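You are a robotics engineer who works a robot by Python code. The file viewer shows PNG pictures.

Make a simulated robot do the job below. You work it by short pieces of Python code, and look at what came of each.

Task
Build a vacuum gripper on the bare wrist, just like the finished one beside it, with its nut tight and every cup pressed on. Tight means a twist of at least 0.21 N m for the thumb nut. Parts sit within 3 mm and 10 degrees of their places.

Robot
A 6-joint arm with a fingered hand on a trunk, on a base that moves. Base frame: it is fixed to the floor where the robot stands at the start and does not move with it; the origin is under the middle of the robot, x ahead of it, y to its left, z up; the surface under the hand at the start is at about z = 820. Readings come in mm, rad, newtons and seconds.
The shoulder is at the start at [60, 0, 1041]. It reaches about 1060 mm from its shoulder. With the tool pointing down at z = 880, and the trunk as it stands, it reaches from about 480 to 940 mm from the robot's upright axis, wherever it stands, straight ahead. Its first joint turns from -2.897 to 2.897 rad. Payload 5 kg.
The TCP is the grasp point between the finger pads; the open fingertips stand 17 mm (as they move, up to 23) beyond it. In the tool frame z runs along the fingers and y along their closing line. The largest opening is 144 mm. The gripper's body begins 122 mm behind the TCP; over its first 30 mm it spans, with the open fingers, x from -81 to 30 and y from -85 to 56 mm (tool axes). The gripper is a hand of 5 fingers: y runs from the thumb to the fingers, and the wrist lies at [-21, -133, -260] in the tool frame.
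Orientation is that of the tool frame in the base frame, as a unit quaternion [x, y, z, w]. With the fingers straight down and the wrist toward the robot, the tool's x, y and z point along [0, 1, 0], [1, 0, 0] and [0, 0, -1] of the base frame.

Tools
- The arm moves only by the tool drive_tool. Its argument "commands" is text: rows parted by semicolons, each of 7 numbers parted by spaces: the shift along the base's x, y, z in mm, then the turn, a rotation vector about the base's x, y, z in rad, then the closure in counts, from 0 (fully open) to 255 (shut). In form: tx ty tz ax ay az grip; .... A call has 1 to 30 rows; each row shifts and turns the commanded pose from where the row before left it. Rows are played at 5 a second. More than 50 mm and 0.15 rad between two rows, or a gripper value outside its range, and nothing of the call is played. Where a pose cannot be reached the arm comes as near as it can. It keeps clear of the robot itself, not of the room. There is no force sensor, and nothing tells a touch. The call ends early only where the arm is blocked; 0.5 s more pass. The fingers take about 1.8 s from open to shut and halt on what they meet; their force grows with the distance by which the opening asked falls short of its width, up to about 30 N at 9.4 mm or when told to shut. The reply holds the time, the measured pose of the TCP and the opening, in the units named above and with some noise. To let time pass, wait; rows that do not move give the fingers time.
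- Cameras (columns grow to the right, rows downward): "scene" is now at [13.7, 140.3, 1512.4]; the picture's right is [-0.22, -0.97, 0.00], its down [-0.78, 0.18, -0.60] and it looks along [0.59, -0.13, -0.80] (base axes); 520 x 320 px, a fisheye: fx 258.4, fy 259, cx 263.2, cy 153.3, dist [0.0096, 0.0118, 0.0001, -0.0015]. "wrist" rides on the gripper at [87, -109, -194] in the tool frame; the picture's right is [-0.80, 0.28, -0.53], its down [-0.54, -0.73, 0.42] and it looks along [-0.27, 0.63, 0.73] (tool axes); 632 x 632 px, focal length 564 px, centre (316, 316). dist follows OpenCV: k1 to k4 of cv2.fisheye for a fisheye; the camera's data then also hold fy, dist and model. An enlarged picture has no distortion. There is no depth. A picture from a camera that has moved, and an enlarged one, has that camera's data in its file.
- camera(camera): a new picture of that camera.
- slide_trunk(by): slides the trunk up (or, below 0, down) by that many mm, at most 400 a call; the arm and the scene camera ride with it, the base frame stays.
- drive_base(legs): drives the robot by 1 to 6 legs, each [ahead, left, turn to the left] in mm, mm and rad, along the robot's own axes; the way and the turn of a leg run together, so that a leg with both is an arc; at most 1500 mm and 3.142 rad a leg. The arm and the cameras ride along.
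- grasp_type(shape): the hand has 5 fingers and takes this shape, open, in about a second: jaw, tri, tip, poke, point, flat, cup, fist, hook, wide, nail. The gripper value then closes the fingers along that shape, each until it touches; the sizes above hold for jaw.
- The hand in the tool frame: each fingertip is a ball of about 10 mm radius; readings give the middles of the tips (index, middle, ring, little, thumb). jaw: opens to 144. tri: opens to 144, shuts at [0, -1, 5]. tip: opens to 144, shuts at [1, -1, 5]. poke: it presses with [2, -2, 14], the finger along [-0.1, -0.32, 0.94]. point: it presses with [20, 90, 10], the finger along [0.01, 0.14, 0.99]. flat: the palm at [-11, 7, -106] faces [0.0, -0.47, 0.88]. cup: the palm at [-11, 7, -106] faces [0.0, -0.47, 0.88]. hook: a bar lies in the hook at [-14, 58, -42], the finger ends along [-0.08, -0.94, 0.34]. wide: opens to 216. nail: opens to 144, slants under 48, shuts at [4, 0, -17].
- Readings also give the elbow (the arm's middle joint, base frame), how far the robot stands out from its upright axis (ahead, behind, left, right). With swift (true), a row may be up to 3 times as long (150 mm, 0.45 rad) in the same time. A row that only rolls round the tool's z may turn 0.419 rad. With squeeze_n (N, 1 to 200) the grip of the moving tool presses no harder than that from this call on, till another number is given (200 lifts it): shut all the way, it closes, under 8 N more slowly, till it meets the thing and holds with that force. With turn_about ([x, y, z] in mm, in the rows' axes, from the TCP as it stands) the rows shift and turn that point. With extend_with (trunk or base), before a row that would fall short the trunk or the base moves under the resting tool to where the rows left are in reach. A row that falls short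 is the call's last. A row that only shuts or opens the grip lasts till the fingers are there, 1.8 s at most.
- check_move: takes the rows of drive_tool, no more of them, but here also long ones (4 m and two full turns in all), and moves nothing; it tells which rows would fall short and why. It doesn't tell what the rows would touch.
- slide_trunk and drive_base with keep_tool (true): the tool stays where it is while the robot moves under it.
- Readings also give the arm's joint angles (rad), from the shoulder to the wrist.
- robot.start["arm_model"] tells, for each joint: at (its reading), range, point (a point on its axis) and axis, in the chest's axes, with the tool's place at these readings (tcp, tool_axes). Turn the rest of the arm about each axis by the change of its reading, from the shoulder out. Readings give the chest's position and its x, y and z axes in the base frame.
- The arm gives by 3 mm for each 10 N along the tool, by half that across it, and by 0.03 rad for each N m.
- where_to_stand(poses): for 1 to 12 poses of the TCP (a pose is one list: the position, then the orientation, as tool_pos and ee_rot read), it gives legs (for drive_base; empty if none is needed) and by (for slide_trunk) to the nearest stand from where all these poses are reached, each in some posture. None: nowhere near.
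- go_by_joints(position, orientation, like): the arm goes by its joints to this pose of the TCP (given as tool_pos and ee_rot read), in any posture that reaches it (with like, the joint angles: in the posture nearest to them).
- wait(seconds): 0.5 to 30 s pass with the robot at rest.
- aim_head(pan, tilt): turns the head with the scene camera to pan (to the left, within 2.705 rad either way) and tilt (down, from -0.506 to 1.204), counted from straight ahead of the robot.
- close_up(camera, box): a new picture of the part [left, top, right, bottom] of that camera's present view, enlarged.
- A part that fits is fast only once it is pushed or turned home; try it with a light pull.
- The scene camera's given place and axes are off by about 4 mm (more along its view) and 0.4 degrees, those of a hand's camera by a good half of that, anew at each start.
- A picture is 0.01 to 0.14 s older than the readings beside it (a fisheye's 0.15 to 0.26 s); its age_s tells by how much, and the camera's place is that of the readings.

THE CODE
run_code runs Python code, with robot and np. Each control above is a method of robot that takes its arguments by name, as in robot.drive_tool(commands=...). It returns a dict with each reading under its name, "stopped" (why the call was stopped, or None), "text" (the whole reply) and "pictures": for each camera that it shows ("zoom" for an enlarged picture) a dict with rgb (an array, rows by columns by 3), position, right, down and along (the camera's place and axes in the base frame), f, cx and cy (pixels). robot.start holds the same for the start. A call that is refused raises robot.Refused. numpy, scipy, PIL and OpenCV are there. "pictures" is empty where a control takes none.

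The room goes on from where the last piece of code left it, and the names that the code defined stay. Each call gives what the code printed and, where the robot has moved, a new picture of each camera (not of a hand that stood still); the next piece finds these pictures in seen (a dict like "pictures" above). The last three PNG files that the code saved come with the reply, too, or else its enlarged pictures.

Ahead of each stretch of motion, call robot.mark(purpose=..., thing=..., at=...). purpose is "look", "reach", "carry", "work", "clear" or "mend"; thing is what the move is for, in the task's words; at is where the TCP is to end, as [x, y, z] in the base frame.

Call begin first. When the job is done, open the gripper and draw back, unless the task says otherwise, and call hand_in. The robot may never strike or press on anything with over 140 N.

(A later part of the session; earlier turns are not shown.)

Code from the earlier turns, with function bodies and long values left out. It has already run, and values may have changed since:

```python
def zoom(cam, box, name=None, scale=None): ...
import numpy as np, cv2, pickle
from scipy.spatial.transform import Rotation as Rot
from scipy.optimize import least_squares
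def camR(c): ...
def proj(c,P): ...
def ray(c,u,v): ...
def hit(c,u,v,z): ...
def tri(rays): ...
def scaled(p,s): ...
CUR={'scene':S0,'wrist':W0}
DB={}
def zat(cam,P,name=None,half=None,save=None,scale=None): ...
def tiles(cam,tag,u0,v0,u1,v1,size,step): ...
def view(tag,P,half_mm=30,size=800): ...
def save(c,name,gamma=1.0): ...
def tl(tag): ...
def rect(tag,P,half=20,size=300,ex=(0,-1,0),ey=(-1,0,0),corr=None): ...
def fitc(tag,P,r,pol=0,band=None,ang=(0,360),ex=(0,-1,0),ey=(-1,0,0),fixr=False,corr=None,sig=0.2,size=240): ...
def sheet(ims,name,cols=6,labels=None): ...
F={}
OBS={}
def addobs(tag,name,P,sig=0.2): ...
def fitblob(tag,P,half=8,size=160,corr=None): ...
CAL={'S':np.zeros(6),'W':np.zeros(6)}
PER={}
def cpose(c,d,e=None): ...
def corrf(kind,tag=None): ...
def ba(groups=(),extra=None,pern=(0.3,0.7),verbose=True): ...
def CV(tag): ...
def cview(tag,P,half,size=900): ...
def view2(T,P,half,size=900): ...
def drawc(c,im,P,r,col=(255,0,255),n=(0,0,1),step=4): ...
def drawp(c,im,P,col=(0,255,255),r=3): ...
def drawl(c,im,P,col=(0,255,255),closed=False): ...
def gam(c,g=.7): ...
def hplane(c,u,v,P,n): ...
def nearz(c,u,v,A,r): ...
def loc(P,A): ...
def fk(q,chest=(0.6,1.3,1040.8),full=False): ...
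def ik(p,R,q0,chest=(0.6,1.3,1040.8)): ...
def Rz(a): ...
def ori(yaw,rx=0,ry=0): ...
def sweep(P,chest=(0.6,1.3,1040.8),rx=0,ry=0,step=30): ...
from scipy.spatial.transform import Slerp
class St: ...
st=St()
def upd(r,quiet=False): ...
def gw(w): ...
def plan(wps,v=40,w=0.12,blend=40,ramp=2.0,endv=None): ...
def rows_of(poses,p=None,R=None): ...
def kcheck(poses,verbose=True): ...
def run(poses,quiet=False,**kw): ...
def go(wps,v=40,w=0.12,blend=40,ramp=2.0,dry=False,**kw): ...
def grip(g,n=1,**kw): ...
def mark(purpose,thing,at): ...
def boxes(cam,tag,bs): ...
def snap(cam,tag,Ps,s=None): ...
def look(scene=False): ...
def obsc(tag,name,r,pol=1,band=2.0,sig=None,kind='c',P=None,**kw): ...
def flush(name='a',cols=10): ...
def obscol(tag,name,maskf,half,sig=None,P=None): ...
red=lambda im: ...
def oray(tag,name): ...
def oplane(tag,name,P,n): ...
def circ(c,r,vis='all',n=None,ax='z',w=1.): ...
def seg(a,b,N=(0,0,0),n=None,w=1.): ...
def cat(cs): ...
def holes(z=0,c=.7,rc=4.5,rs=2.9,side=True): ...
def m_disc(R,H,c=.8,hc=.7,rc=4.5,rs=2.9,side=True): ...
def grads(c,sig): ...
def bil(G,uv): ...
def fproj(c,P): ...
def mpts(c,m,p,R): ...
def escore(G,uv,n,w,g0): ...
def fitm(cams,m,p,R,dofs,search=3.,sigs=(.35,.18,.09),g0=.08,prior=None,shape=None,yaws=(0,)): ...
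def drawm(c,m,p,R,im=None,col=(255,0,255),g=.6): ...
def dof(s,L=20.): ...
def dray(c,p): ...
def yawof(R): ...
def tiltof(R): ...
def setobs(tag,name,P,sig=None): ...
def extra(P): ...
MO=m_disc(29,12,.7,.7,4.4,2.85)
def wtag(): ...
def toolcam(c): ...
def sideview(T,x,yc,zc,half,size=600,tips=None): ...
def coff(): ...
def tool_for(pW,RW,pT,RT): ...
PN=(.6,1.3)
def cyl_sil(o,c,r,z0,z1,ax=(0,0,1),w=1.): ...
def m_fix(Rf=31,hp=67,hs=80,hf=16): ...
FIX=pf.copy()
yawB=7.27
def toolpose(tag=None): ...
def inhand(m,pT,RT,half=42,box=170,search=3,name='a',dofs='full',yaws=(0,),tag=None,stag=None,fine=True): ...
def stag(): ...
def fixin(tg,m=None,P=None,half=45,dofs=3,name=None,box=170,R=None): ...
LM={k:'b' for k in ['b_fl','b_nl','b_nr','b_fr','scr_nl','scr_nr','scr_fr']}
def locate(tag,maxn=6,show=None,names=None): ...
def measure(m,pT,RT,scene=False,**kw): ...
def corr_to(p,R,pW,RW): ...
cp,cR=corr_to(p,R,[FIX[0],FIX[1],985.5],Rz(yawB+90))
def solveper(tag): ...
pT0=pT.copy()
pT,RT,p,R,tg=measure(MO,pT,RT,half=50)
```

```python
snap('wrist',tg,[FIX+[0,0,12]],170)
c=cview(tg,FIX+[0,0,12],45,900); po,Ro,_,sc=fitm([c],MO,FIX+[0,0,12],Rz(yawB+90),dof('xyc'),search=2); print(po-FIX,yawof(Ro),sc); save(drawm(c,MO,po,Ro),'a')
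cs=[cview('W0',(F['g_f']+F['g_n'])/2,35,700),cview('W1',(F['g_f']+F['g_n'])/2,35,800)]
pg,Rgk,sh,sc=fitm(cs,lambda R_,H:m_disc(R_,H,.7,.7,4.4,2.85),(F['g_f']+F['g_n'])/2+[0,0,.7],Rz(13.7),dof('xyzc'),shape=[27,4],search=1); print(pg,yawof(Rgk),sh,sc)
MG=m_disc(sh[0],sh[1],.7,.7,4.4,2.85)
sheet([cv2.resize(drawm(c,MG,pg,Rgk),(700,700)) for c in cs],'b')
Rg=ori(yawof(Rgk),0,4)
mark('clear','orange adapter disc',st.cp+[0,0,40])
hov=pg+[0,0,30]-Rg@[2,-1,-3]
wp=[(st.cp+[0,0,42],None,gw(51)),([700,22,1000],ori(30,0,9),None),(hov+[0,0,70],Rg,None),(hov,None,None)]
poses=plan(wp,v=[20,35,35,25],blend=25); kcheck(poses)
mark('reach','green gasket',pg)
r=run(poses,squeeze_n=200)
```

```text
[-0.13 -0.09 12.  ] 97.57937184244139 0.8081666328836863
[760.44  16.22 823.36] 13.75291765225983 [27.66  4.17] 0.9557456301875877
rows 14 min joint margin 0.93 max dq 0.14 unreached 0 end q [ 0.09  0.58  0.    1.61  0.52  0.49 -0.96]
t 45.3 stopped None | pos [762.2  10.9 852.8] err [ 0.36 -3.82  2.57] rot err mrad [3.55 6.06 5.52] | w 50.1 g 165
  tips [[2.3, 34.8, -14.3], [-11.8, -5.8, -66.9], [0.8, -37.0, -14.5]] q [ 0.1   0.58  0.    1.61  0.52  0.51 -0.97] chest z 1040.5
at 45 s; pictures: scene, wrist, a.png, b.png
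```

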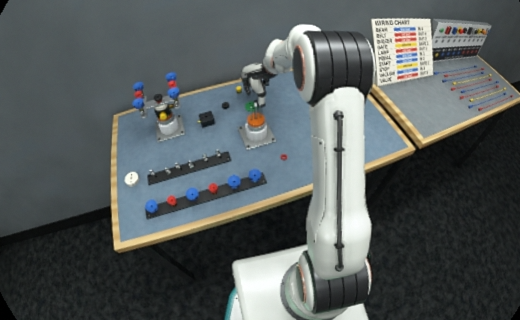

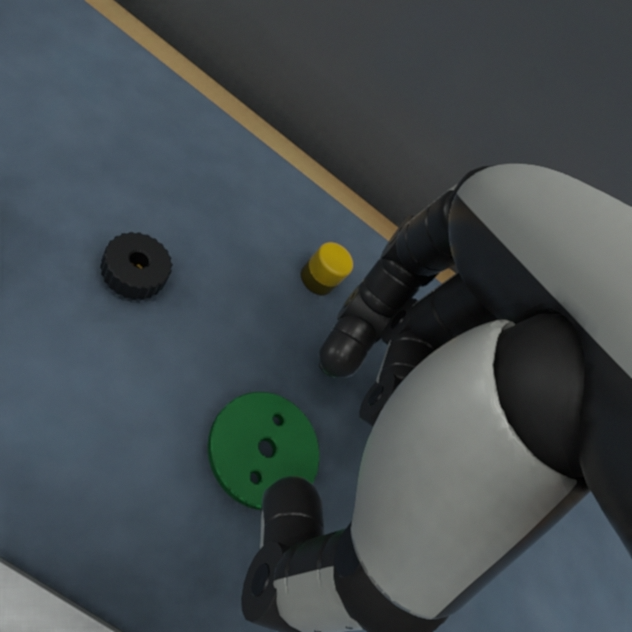

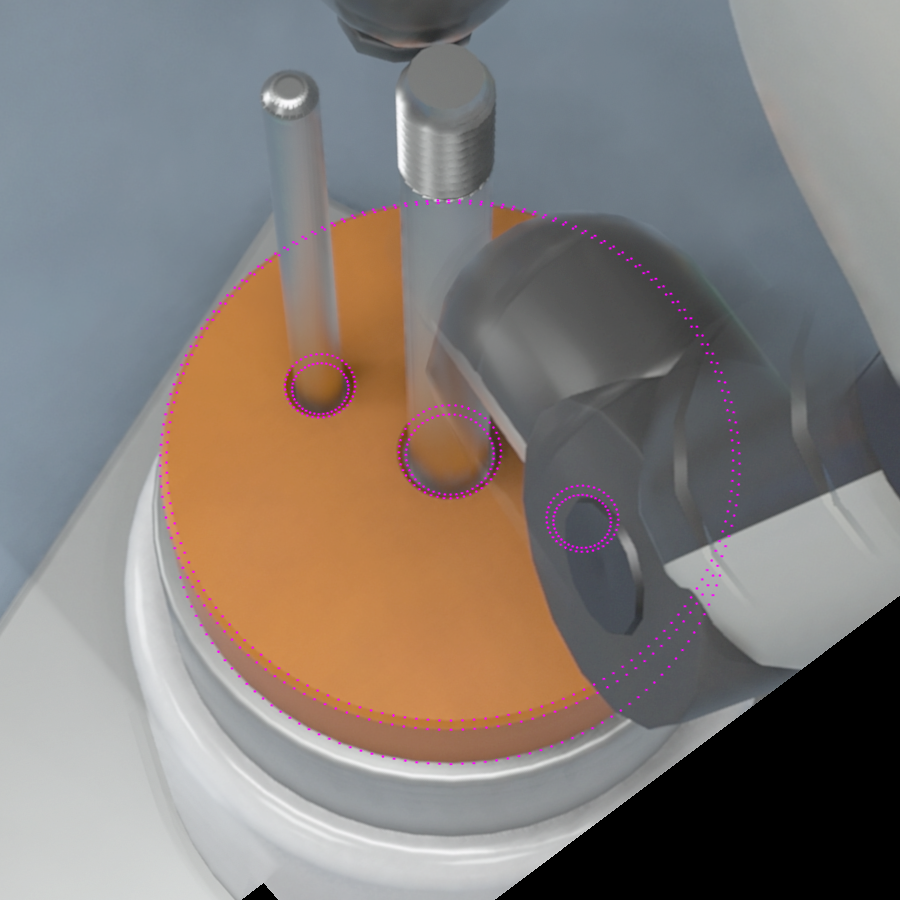

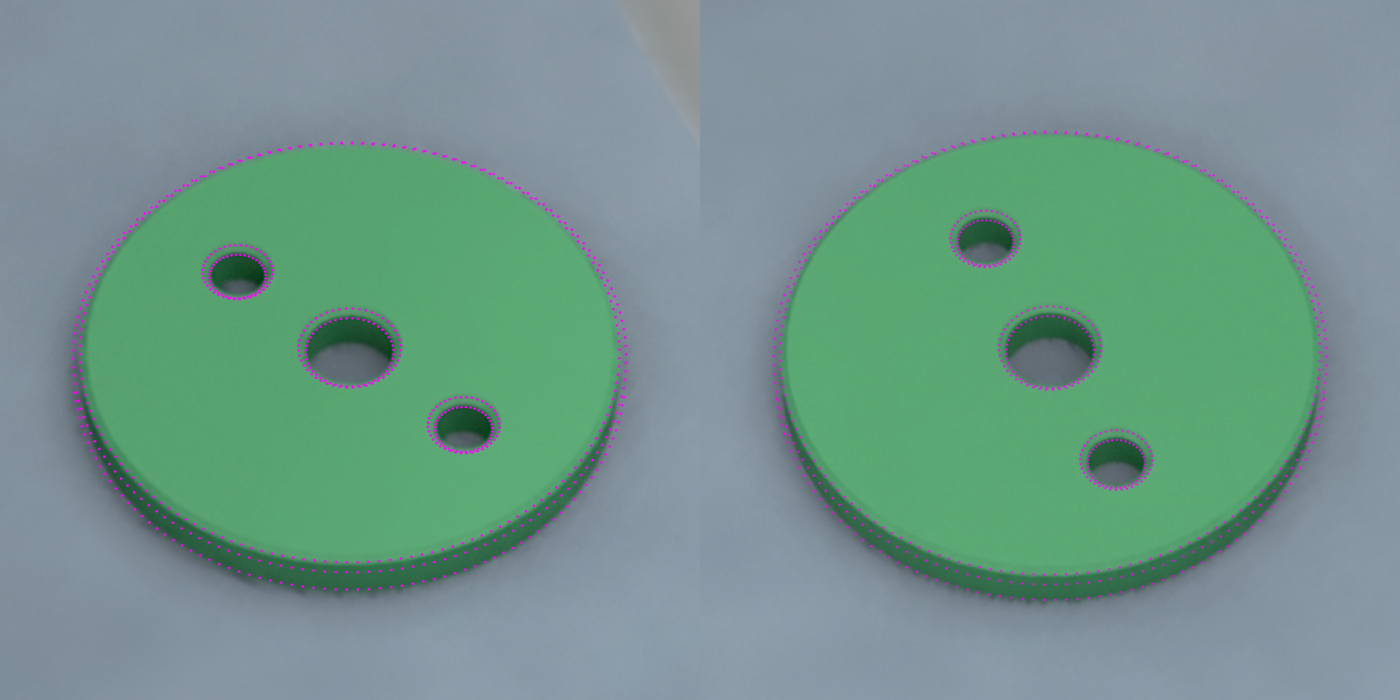

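```python
tg=wtag(); boxes('wrist',tg,[(265,448,150),(265,448),(137,265),(328,268),(340,355)])
F['gask']=pg.copy()
c=cview(tg,pg,36,900)
p,R,sh,sc=fitm([c],lambda H:m_disc(27,H,.7,.7,4.4,2.85),pg,Rgk,dof('xyc')+[dray(c,pg)],shape=[5],search=3); print(p,p-pg,yawof(R),sh,sc)
MG=m_disc(27,sh[0],.7,.7,4.4,2.85)
tp,tR=toolpose(); print(tp,tR.T@(p-tp))
PL=np.array([875,48,842.]); 
sheet([drawm(c,MG,p,R),gam(cview(tg,F['lnut'],24,900),.5)],'a')
save(cview(tg,PL-[0,0,10],25,700),'b',.7)
```

```text
[757.7   16.28 828.91] [-2.74  0.06  5.55] 12.875802334303847 [3.38] 0.8962228275439785
[762.26  11.48 852.62] [ 4.04 -3.12 24.09]
at 45 s; pictures: a.png, b.png
```

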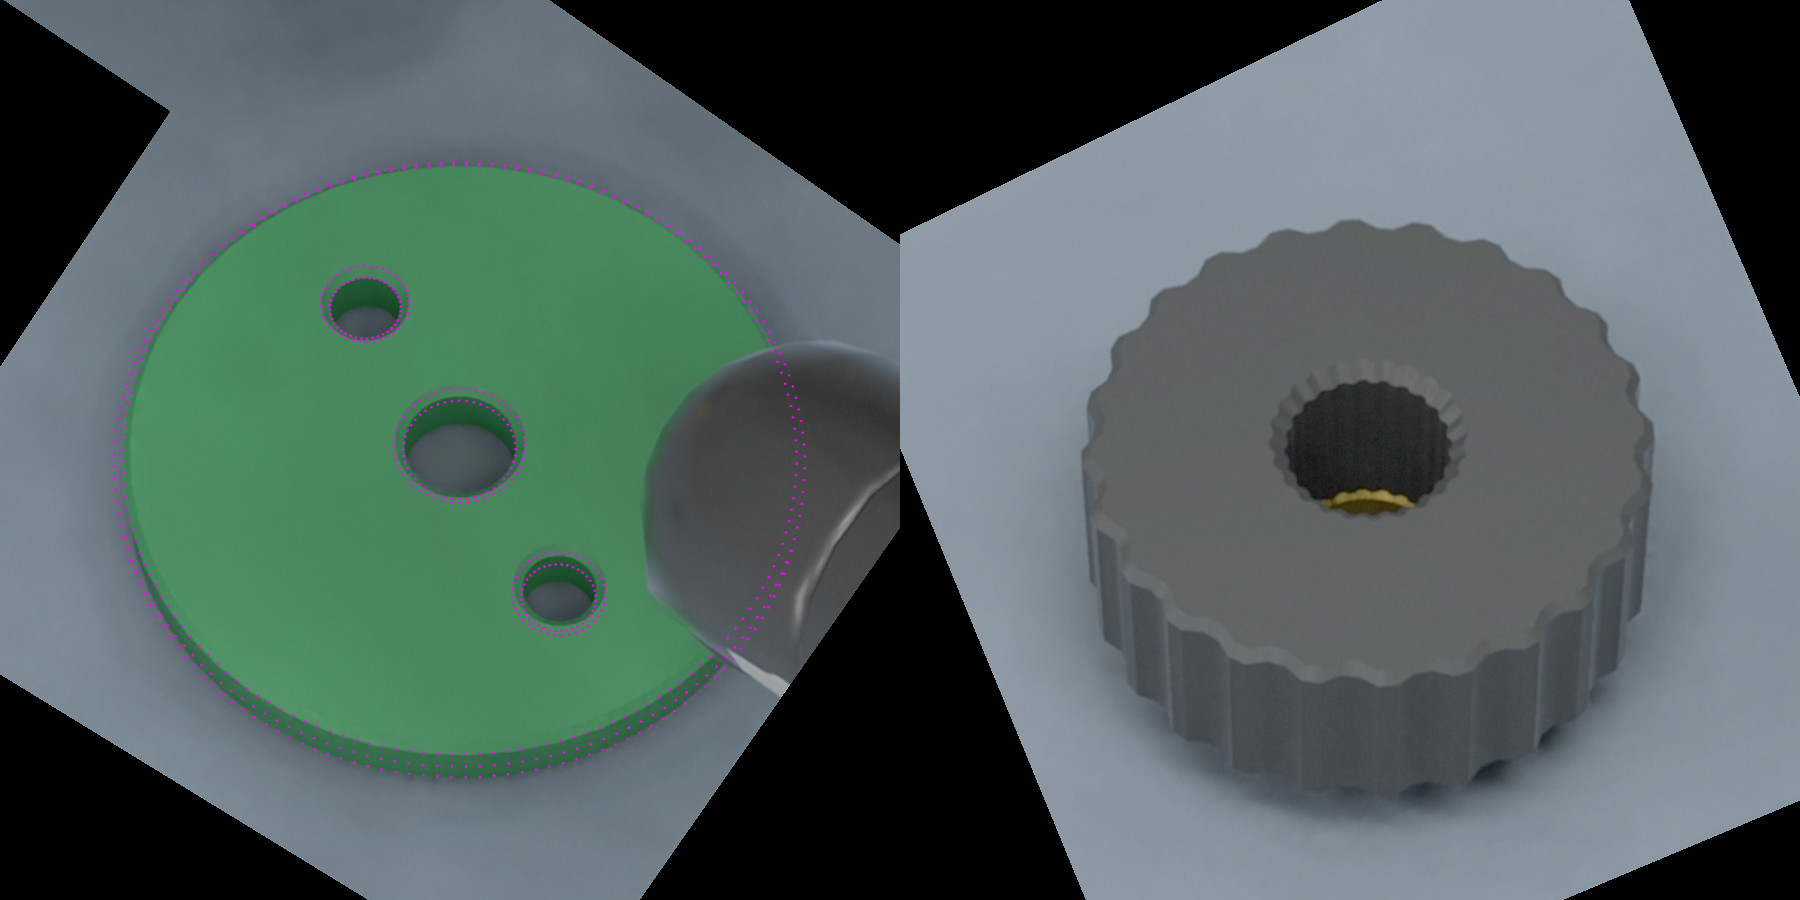

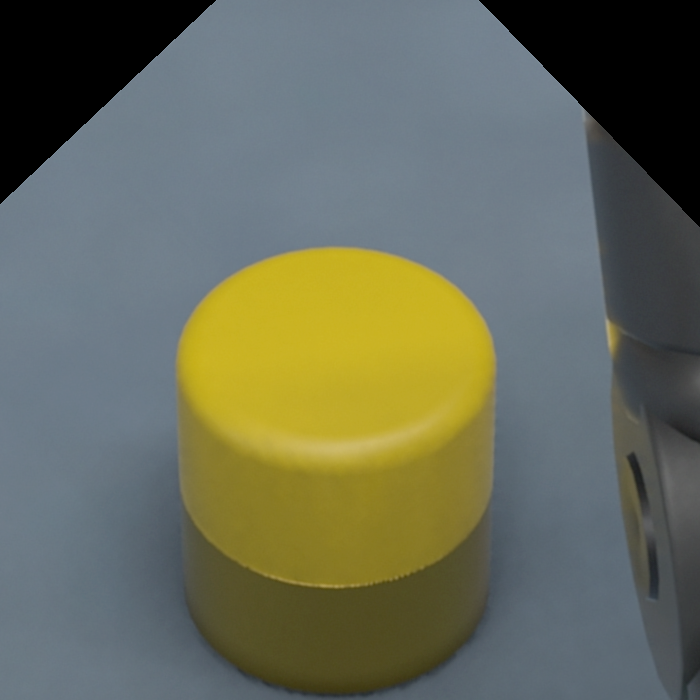

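```python
def escore(G,uv,n,w,g0):
    s=bil(G,uv); d=s[:,:3]*n[:,:1]+s[:,3:]*n[:,1:]; e=s[:,:3]*n[:,1:]-s[:,3:]*n[:,:1]
    a=np.sqrt((d*d).sum(1)+1e-9); b=np.sqrt((e*e).sum(1)+1e-9)
    return (w*(np.maximum(a-.7*b,0)/g0+.05)**.45).sum()
def holes(z=0,c=.7,rc=4.4,rs=2.85,side=True):
    cs=[circ([0,0,z],rc+c,'far',n=48,w=.4),circ([0,0,z-c],rc,n=64)]
    if side:
        for x in(-15,15): cs+=[circ([x,0,z],rs+c,'far',n=40,w=.4),circ([x,0,z-c],rs,n=56)]
    return cs
def m_disc(R,H,c=.7,hc=.7,rc=4.4,rs=2.85,side=True):
    return cat([circ([0,0,-c],R,n=200),circ([0,0,-H+c],R,'near',n=160,w=.6)]+holes(0,hc,rc,rs,side))
MO=m_disc(29,12)
cs=[cview('W0',pg,35,700),cview('W1',pg,35,800)]
pg,Rgk,sh,sc=fitm(cs,m_disc,pg+[0,0,.5],Rz(13.7),dof('xyzc'),shape=[27,5],search=1); print(pg,yawof(Rgk),sh,sc)
MG=m_disc(*sh)
p,R,_,sc=fitm([c],MG,pg,Rgk,dof('xyc'),search=3); print(p,p-pg,yawof(R),sc)
p,R,_,sc=fitm([c],MG,p,R,dof('xyc')+[dray(c,pg)],search=0,sigs=(.15,.08)); print(p,p-pg,yawof(R),sc)
print(tR.T@(p-tp))
sheet([drawm(c,MG,p,R),cv2.resize(drawm(cs[1],MG,pg,Rgk),(900,900))],'a')
```

```text
[760.43  16.21 823.75] 13.737909328230215 [27.    5.68] 1.379711868926111
[760.8   15.26 823.75] [ 0.37 -0.95  0.  ] 13.723164758329002 1.2981890049350724
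[760.52  15.34 824.3 ] [ 0.08 -0.87  0.55] 13.71423937342511 1.291323610264952
[ 2.12 -0.6  28.56]
at 45 s; pictures: a.png
```

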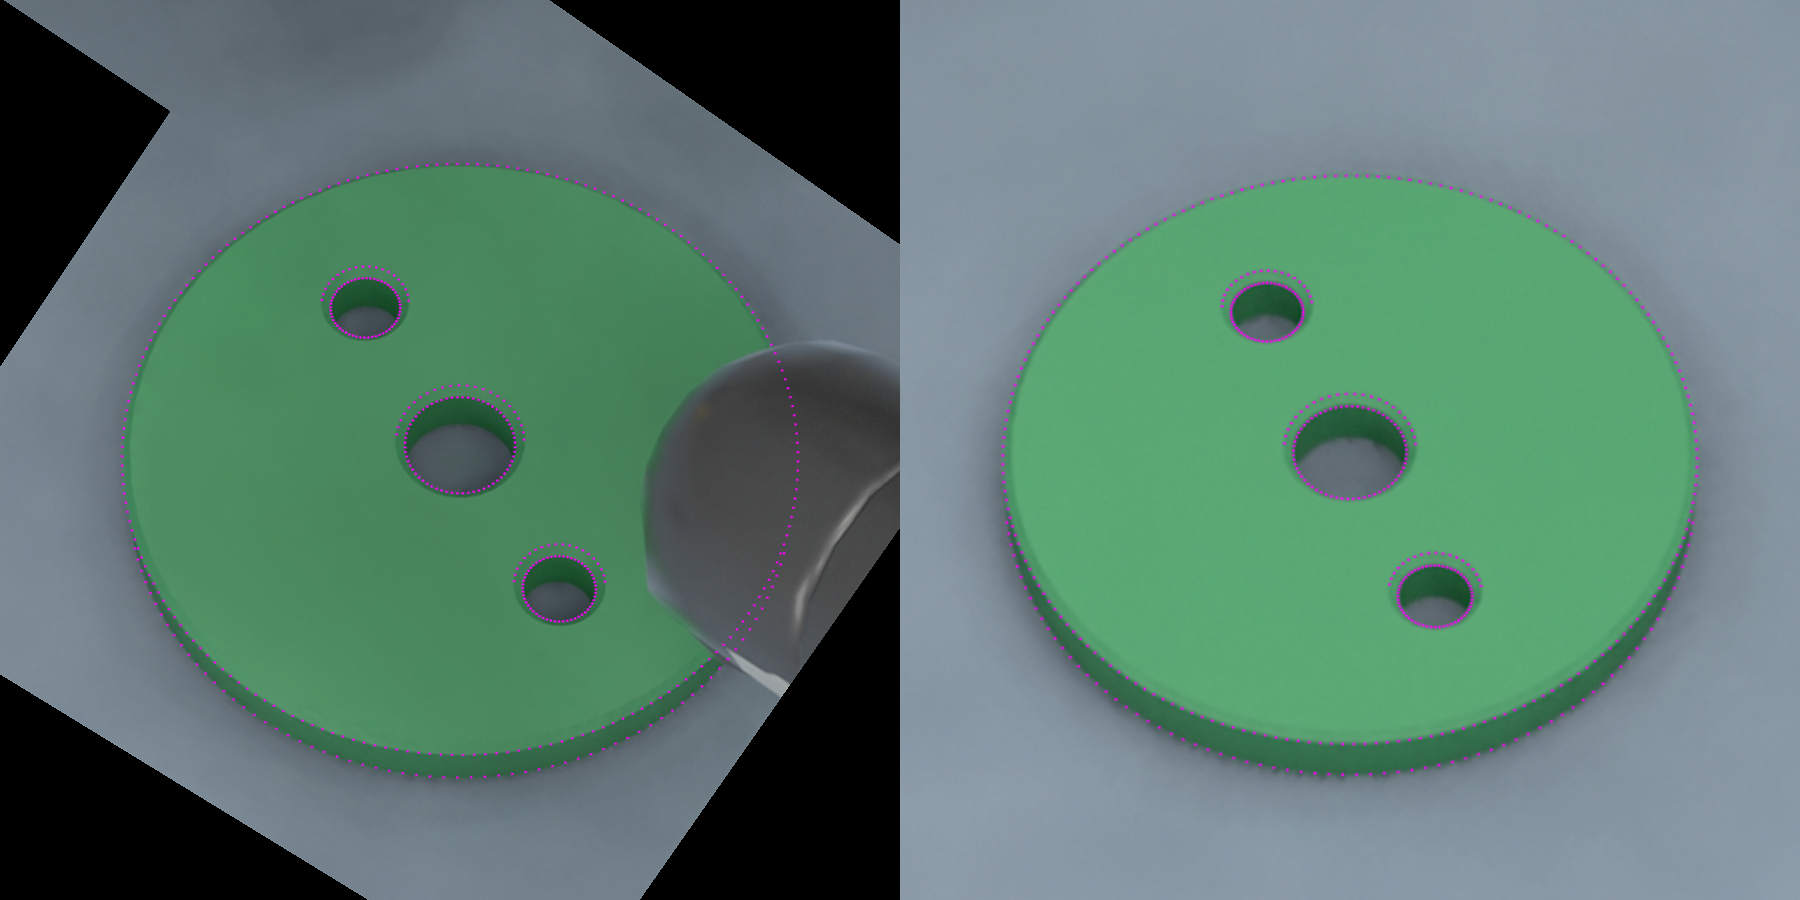

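```python
def shift_to(p,pT_want,tag=None):
    """commanded position that brings the world point p to pT_want in the tool"""
    tp,tR=toolpose(tag); return st.cp+(p-tR@np.array(pT_want,float))-tp
cp=shift_to(p,[2.0,-0.7,-4.5]); print(cp-st.cp)
r=go([(cp+[0,0,8],None,None),(cp,None,None)],v=[12,5],blend=4)
pT,RT,p,R,tg=inhand(MG,np.array([2,-.7,-4.]),tR.T@R,half=40,dofs='yaw')
print(st.cp-toolpose()[0])
```

```text
[ -0.68   2.41 -32.96]
t 46.8 stopped None | pos [760.6  15.1 818.7] err [-0.56 -2.03  1.43] rot err mrad [0.73 5.82 2.72] | w 50.1 g 165
  tips [[2.3, 34.8, -14.3], [-11.8, -5.8, -66.9], [0.8, -37.0, -14.5]] q [ 0.1   0.62  0.    1.62  0.62  0.45 -1.05] chest z 1040.5
W21 tool [761.01  15.99 818.77] | part [760.52  16.25 824.31] yaw 13.65 tilt [-0.11  0.13] score 1.27 | in tool [ 0.76 -0.44 -5.5 ] turned deg [-0.  0.  0.]
[ 0.15  1.14 -1.5 ]
at 47 s; pictures: scene, wrist, a.png
```

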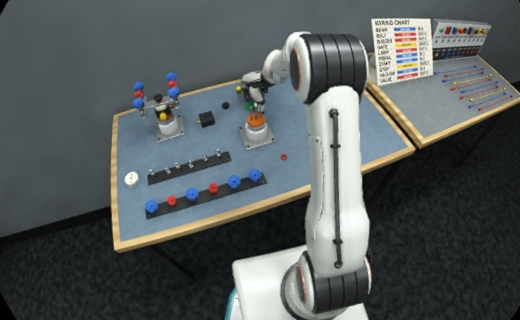

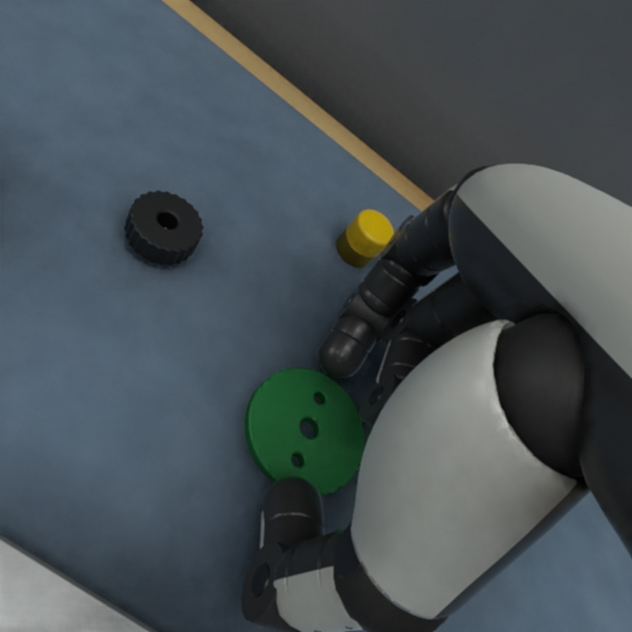

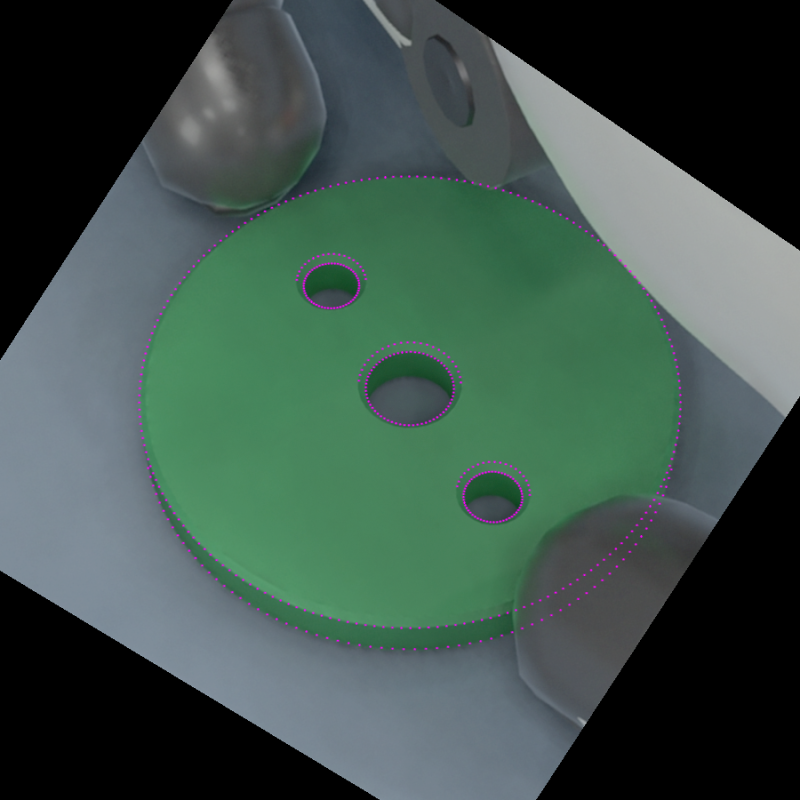

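```python
tp,tR=toolpose()
p1=st.cp+tR@[-0.9,0.2,0]+[0,0,-2.2]
r=run([(p1,st.cR,st.g),(p1,st.cR,st.g)])
r=grip(255,squeeze_n=6)
pT,RT,p,R,tg=inhand(MG,pT+[1,0,-1.5],RT,half=40)
print(st.cp-toolpose()[0])
```

```text
t 47.3 stopped None | pos [758.9  15.9 817.3] err [-2.67 -0.41  2.29] rot err mrad [2.31 4.59 2.67] | w 50.0 g 165
  tips [[2.3, 34.8, -14.3], [-11.8, -5.8, -66.9], [0.8, -37.0, -14.5]] q [ 0.1   0.63  0.    1.63  0.63  0.45 -1.06] chest z 1040.5
t 48.0 stopped None | pos [758.8  15.9 817. ] err [-2.77 -0.41  1.99] rot err mrad [2.31 4.59 2.67] | w 49.9 g 255
  tips [[2.2, 33.1, -14.5], [-11.8, -4.6, -68.6], [1.9, -34.1, -17.0]] q [ 0.1   0.63  0.    1.63  0.64  0.45 -1.06] chest z 1040.5
W22 tool [762.2   14.75 817.14] | part [761.1   15.82 824.44] yaw 13.39 tilt [-0.06  0.01] score 1.25 | in tool [ 1.82 -0.82 -7.19] turned deg [0.1  0.04 0.29]
[-0.63  1.56 -2.13]
at 48 s; pictures: scene, wrist, a.png
```

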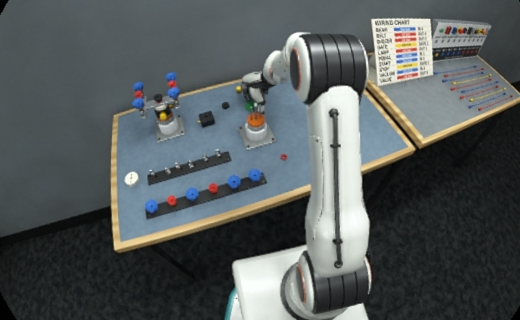

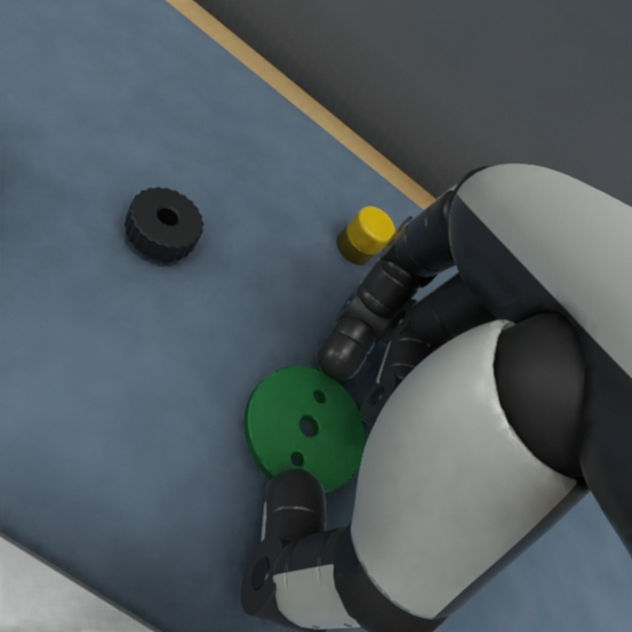

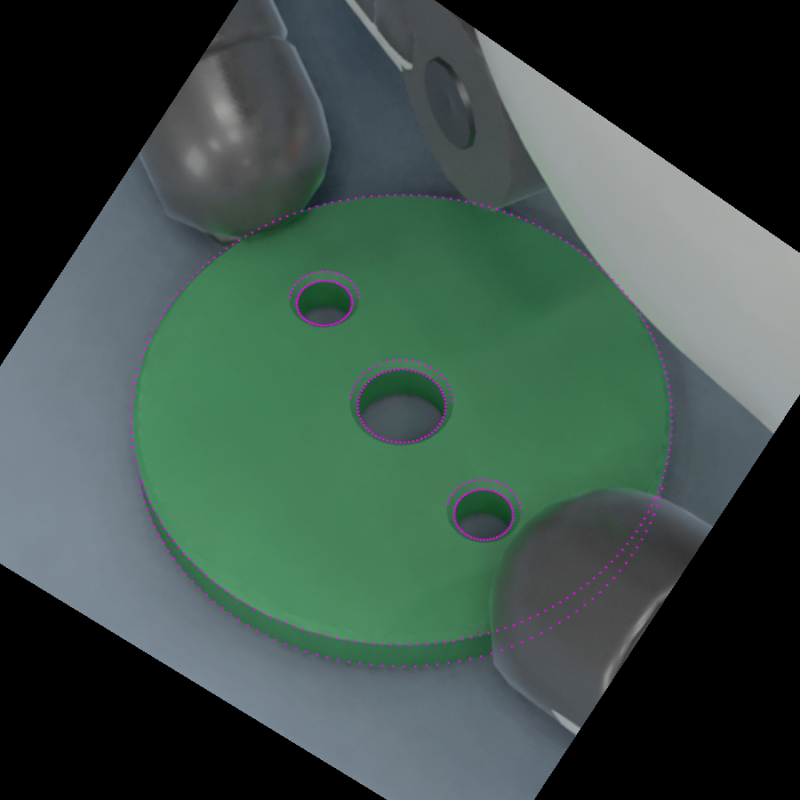

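```python
mark('carry','green gasket',[FIX[0],FIX[1],903])
r=run([(st.cp,st.cR,255)]+plan([(st.cp+[0,0,26],None,None)],v=8))
pT,RT,p,R,tg=inhand(MG,pT,RT,half=40,search=4)
```

```text
t 49.9 stopped None | pos [759.8  15.8 843.3] err [-1.77 -0.51  2.29] rot err mrad [2.31 4.59 2.67] | w 43.3 g 255
  tips [[2.2, 33.3, -16.2], [-11.9, -2.9, -82.6], [1.9, -34.1, -17.0]] q [ 0.09  0.59  0.    1.62  0.55  0.48 -0.99] chest z 1040.4
W23 tool [761.71  15.77 843.28] | part [761.23  17.29 850.44] yaw 13.90 tilt [1.28 0.16] score 1.23 | in tool [ 2.09 -0.12 -7.03] turned deg [ 1.29  0.19 -0.41]
at 50 s; pictures: scene, wrist, a.png
```

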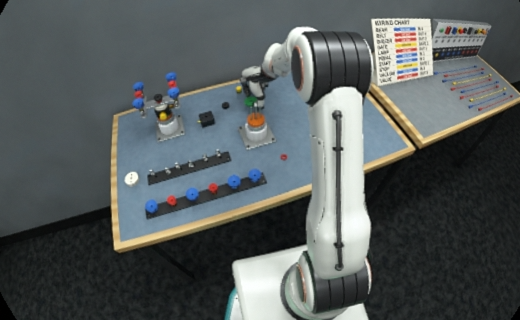

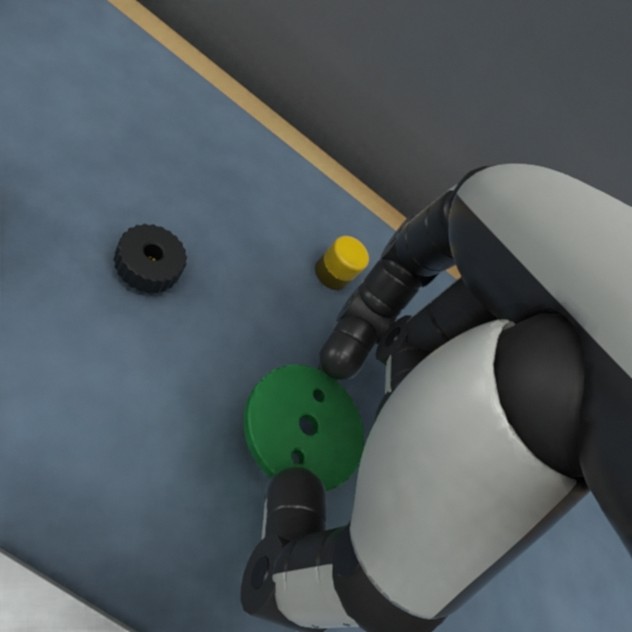

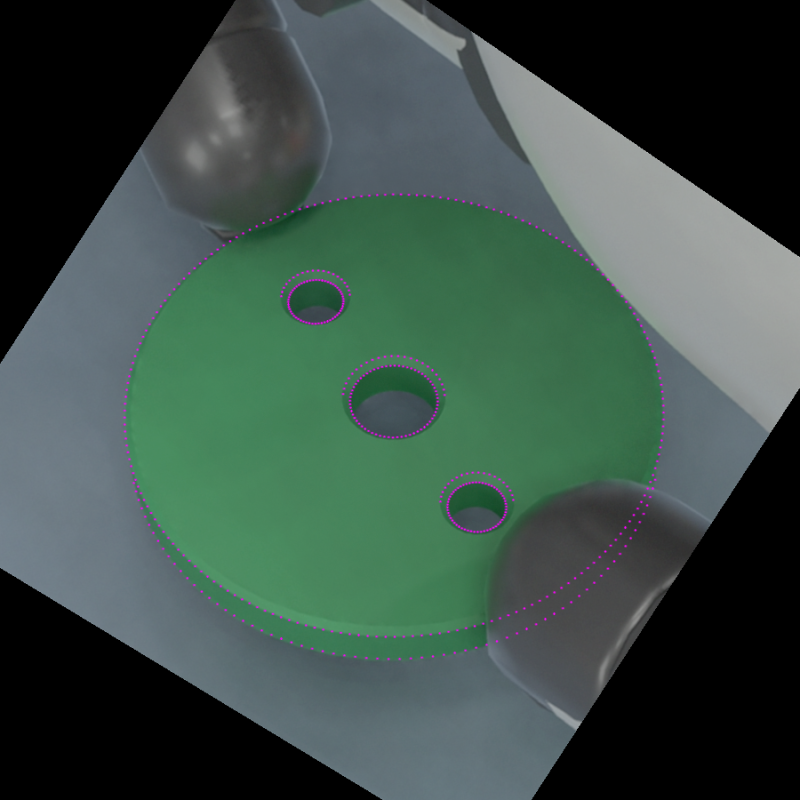

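```python
def carry_target(pW,RW,off=None):
    tpos,tRot=tool_for(pW,RW,pT,RT); tp,tR=toolpose()
    return tpos+(st.cp-tp if off is None else off), tRot@tR.T@st.cR if False else (st.cR@tR.T)@tRot
def rmix(R1,u,R0=None): return Slerp([0,1],Rot.from_matrix([st.cR if R0 is None else R0,R1]))(u).as_matrix()
def clearance(poses,pts,obst):
    """least distance of tool points (x,y,z,r) from upright cylinders (x,y,r,ztop)"""
    best=(1e9,)
    for i,(p,R,g) in enumerate(poses):
        P=p+np.array(pts)[:,:3]@R.T
        for j,(x,y,r_,zt) in enumerate(obst):
            dh=np.maximum(np.hypot(P[:,0]-x,P[:,1]-y)-r_,0); dv=np.maximum(P[:,2]-zt,0); d=np.hypot(dh,dv)-np.array(pts)[:,3]
            k=d.argmin()
            if d[k]<best[0]: best=(round(d[k],1),'row',i,'obst',j,'pt',pts[k])
    return best
HAND=[(87,-109,-194,35),(60,-95,-190,25),(30,-80,-185,35),(-21,-133,-260,60),(-21,-76,-184,48),(-21,-35,-140,50),(0,-55,-110,32),(0,-65,-60,15),(0,-68,-25,14),(-20,25,-110,30),(-55,15,-110,30),(5,50,-70,13),(5,55,-35,12),(-12,42,-45,11),(-12,5,-45,11),(-36,38,-55,11),(-58,30,-65,11),(-36,0,-55,11),(-55,0,-65,11)]
def tipsP(): return [(*t,14) for t in st.tips[[0,4]]]
M=(F['scr_nl']+F['scr_fr'])/2
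EX=Rz(yawB)[:,0]; EY=Rz(yawB)[:,1]
OB_MODEL=[(*(M+a*47*EX+b*60*EY)[:2],21,1021) for a in(-1,0,1) for b in(-1,1)]+[(M[0],M[1],60,982)]
OB_FIX=[(FIX[0],FIX[1],18,971),(FIX[0],FIX[1],37,905)]
cp,cR=carry_target([FIX[0],FIX[1],984],Rz(yawB+90),off=np.array([0.3,0.5,-1.]))
wp=[([755,17,930],rmix(cR,.2),None),([700,22,998],rmix(cR,.6),None),(cp+[0,0,3],cR,None),(cp,None,None)]
poses=plan(wp,v=[30,30,25,5],w=.11,blend=[50,40,5],ramp=2.5); kcheck(poses)
print(clearance(poses,HAND+tipsP()+[(2,0,-5,0),(2,27,-3,2),(2,-27,-3,2),(29,0,-3,2),(-25,0,-3,2)],OB_FIX+OB_MODEL))
r=run(poses); r=robot.wait(seconds=0.5); upd(r,True)
pT,RT,p,R,tg=measure(MG,pT,RT,half=40,scene=True,show='b'); print('offset',p-FIX)
```

```text
rows 17 min joint margin 0.46 max dq 0.13 unreached 0 end q [ 0.17  0.54  0.    1.35  0.02  1.87 -2.55]
(np.float64(9.0), 'row', 16, 'obst', 0, 'pt', (-25, 0, -3, 2))
t 53.5 stopped None | pos [614.5  26.9 977.6] err [-0.68 -2.36  1.75] rot err mrad [-3.88  0.44 -0.7 ] | w 43.0 g 255
  tips [[1.9, 32.1, -16.3], [-11.9, -2.9, -82.6], [1.9, -34.1, -17.0]] q [ 0.17  0.54  0.    1.35  0.01  1.87 -2.55] chest z 1040.4
W24 located by ['b_nl', 'b_nr'] per [-0.79 -0.35 -0.15  0.96 -1.92 -0.31] chi2 5.7
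S6 located by ['b_fl', 'b_nl', 'b_nr', 'scr_nl', 'scr_nr', 'scr_fr'] per [-0.01  0.02  0.   -0.07 -0.06  0.14] chi2 1.5
W24 tool [613.43  27.68 977.78] | part [611.56  26.94 985.02] yaw 97.22 tilt [1.6  0.94] score 1.37 | in tool [ 2.44 -0.41 -7.09] turned deg [ 0.38  1.65 -0.17]
offset [-1.75 -1.36 96.57]
at 54 s; pictures: scene, wrist, b.png, a.png
```

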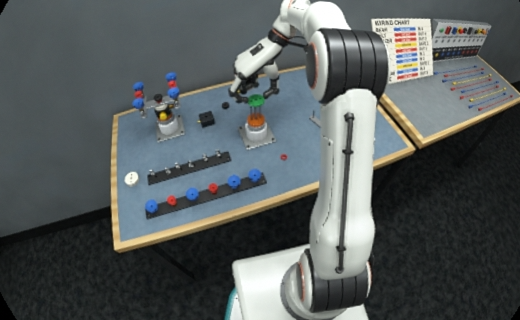

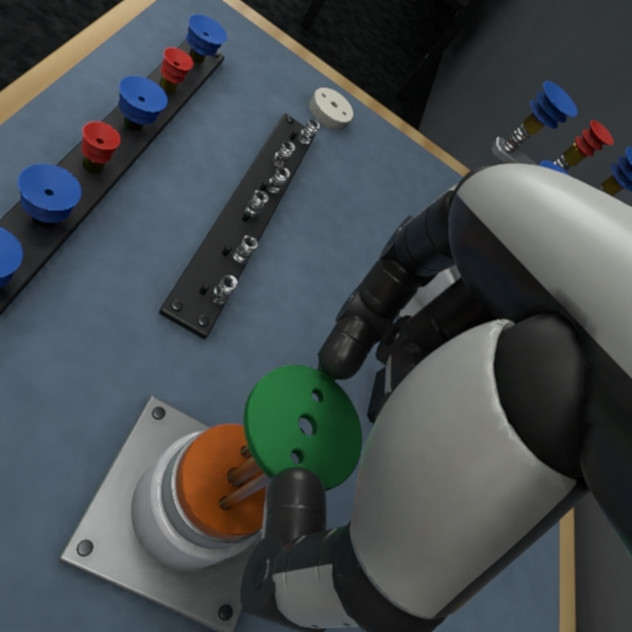

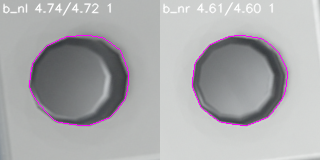

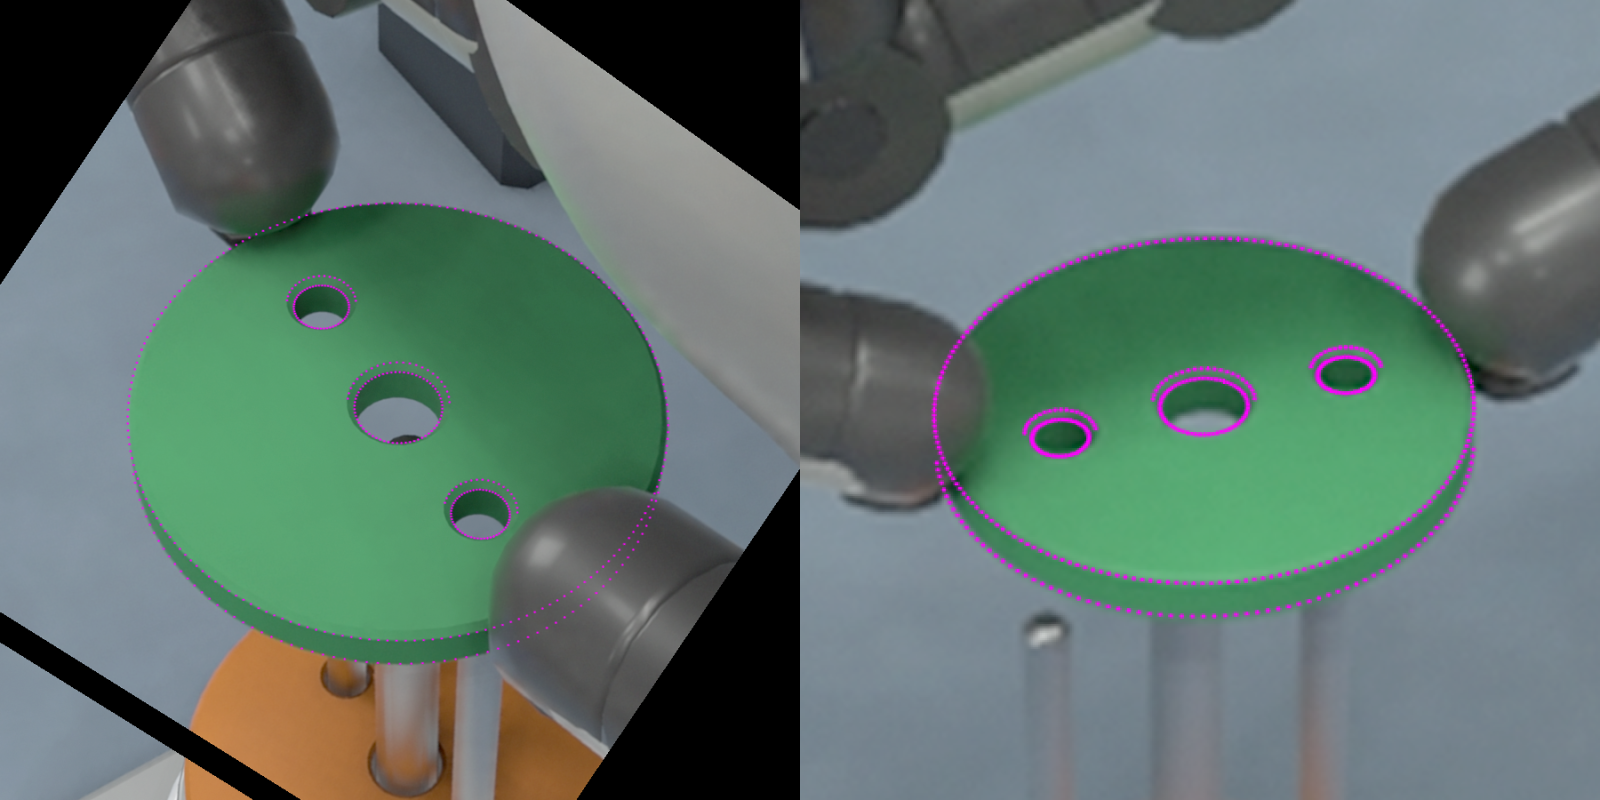

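```python
boxes('wrist','W24',[(190,312),(235,270),(265,190),(305,125),(200,45),(145,100),(95,148),(50,195),(225,610)])
cp,cR=corr_to(p,R,[FIX[0],FIX[1],977.5],Rz(yawB+90)); print(cp-st.cp)
r=go([(cp,cR,None)],v=4,w=.02)
pT,RT,p,R,tg=measure(MG,pT,RT,half=40,name=None,fine=False,box=150); print('offset',p-FIX)
```

```text
[ 1.95  1.48 -7.45]
t 55.3 stopped None | pos [615.1  28.9 970.5] err [-2.03 -1.84  2.1 ] rot err mrad [-0.38 -0.47 -2.73] | w 43.0 g 255
  tips [[1.9, 32.1, -16.3], [-11.9, -2.9, -82.6], [1.9, -34.1, -17.0]] q [ 0.18  0.53  0.    1.39  0.06  1.83 -2.57] chest z 1040.5
W25 located by ['b_nl', 'b_nr'] per [-1.53 -0.38 -1.    0.14 -2.49  1.36] chi2 15.2
W25 tool [614.98  29.42 969.19] | part [613.05  28.85 975.84] yaw 97.41 tilt [-0.37 -0.38] score 1.53 | in tool [ 2.24 -0.12 -6.58] turned deg [-0.07 -0.3  -0.08]
offset [-0.27  0.55 87.39]
at 55 s; pictures: scene, wrist, 344_zoom.png, 345_zoom.png, 346_zoom.png
```

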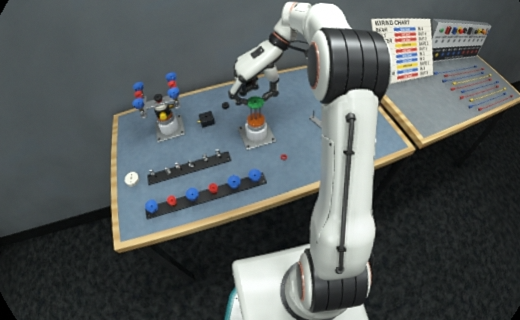

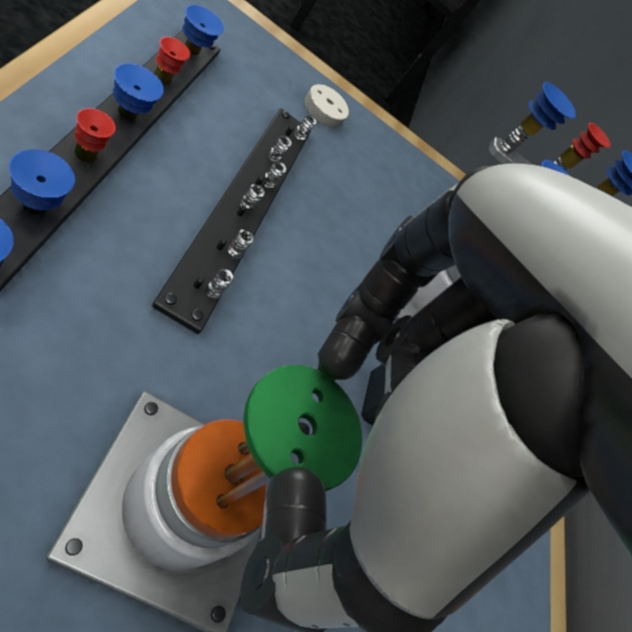

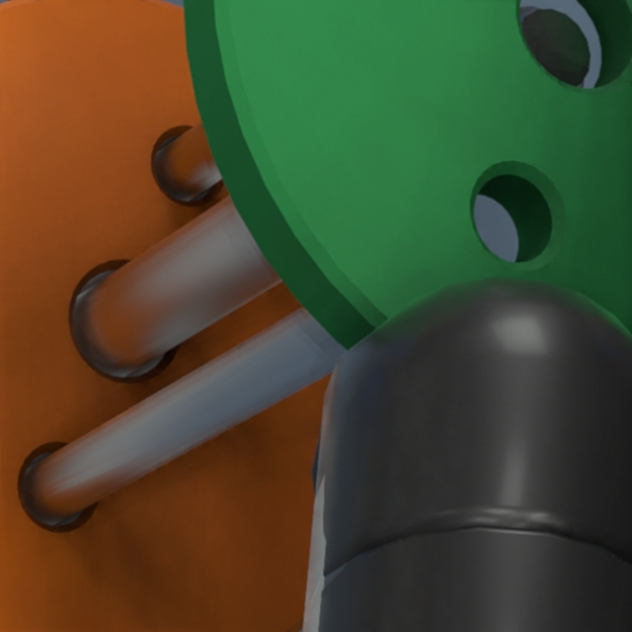

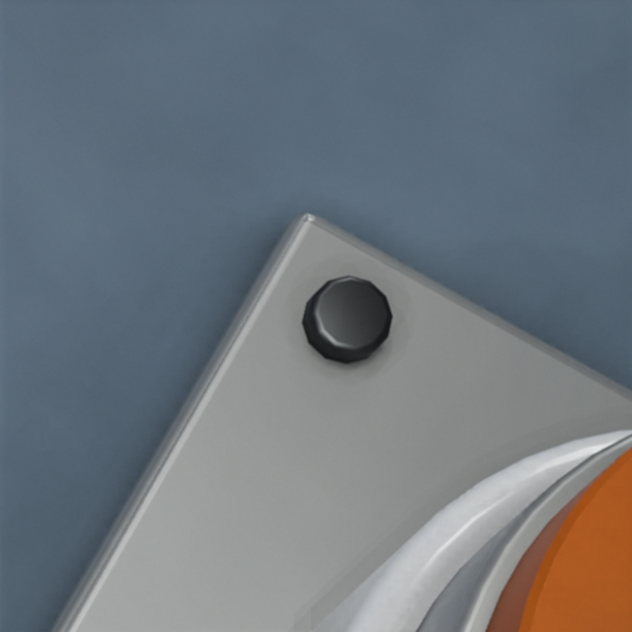

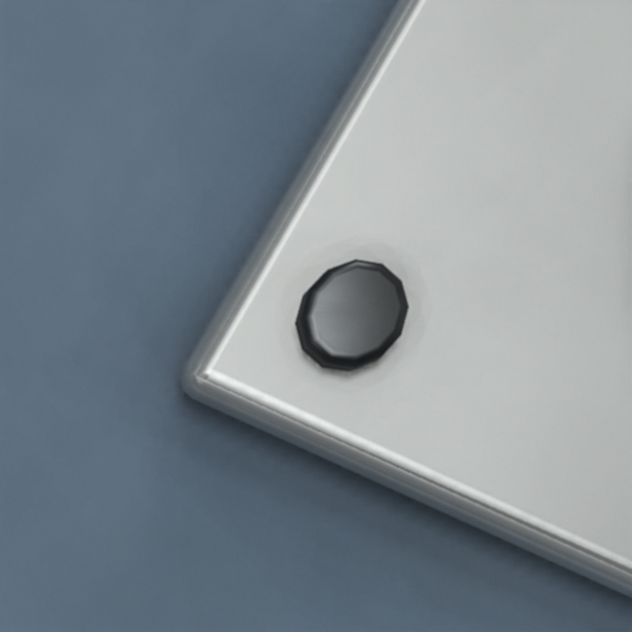

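```python
r=go([(st.cp+[0.2,-0.35,-2],None,None),(st.cp+[0.2,-0.35,-28],None,None)],v=4,blend=1)
pT0=pT.copy()
pT,RT,p,R,tg=measure(MG,pT,RT,half=40,fine=False,box=150); print('offset',p-FIX,'slip',pT-pT0)
```

```text
t 57.6 stopped None | pos [615.7  28.  942.1] err [-1.63 -2.39  1.7 ] rot err mrad [-0.59  3.49 -0.68] | w 43.0 g 255
  tips [[1.9, 32.1, -16.3], [-11.9, -2.9, -82.6], [1.9, -34.1, -17.0]] q [ 0.18  0.55  0.    1.42  0.09  1.76 -2.57] chest z 1040.5
W26 located by ['b_nl', 'b_nr'] per [-1.71 -1.04 -0.43  1.62 -2.9   0.79] chi2 18.8
W26 tool [615.51  28.89 941.62] | part [613.54  28.34 948.2 ] yaw 97.52 tilt [-0.18 -0.41] score 1.30 | in tool [ 2.28 -0.1  -6.5 ] turned deg [ 0.02  0.12 -0.16]
offset [ 0.23  0.04 59.75] slip [0.04 0.02 0.09]
at 58 s; pictures: scene, wrist, a.png
```

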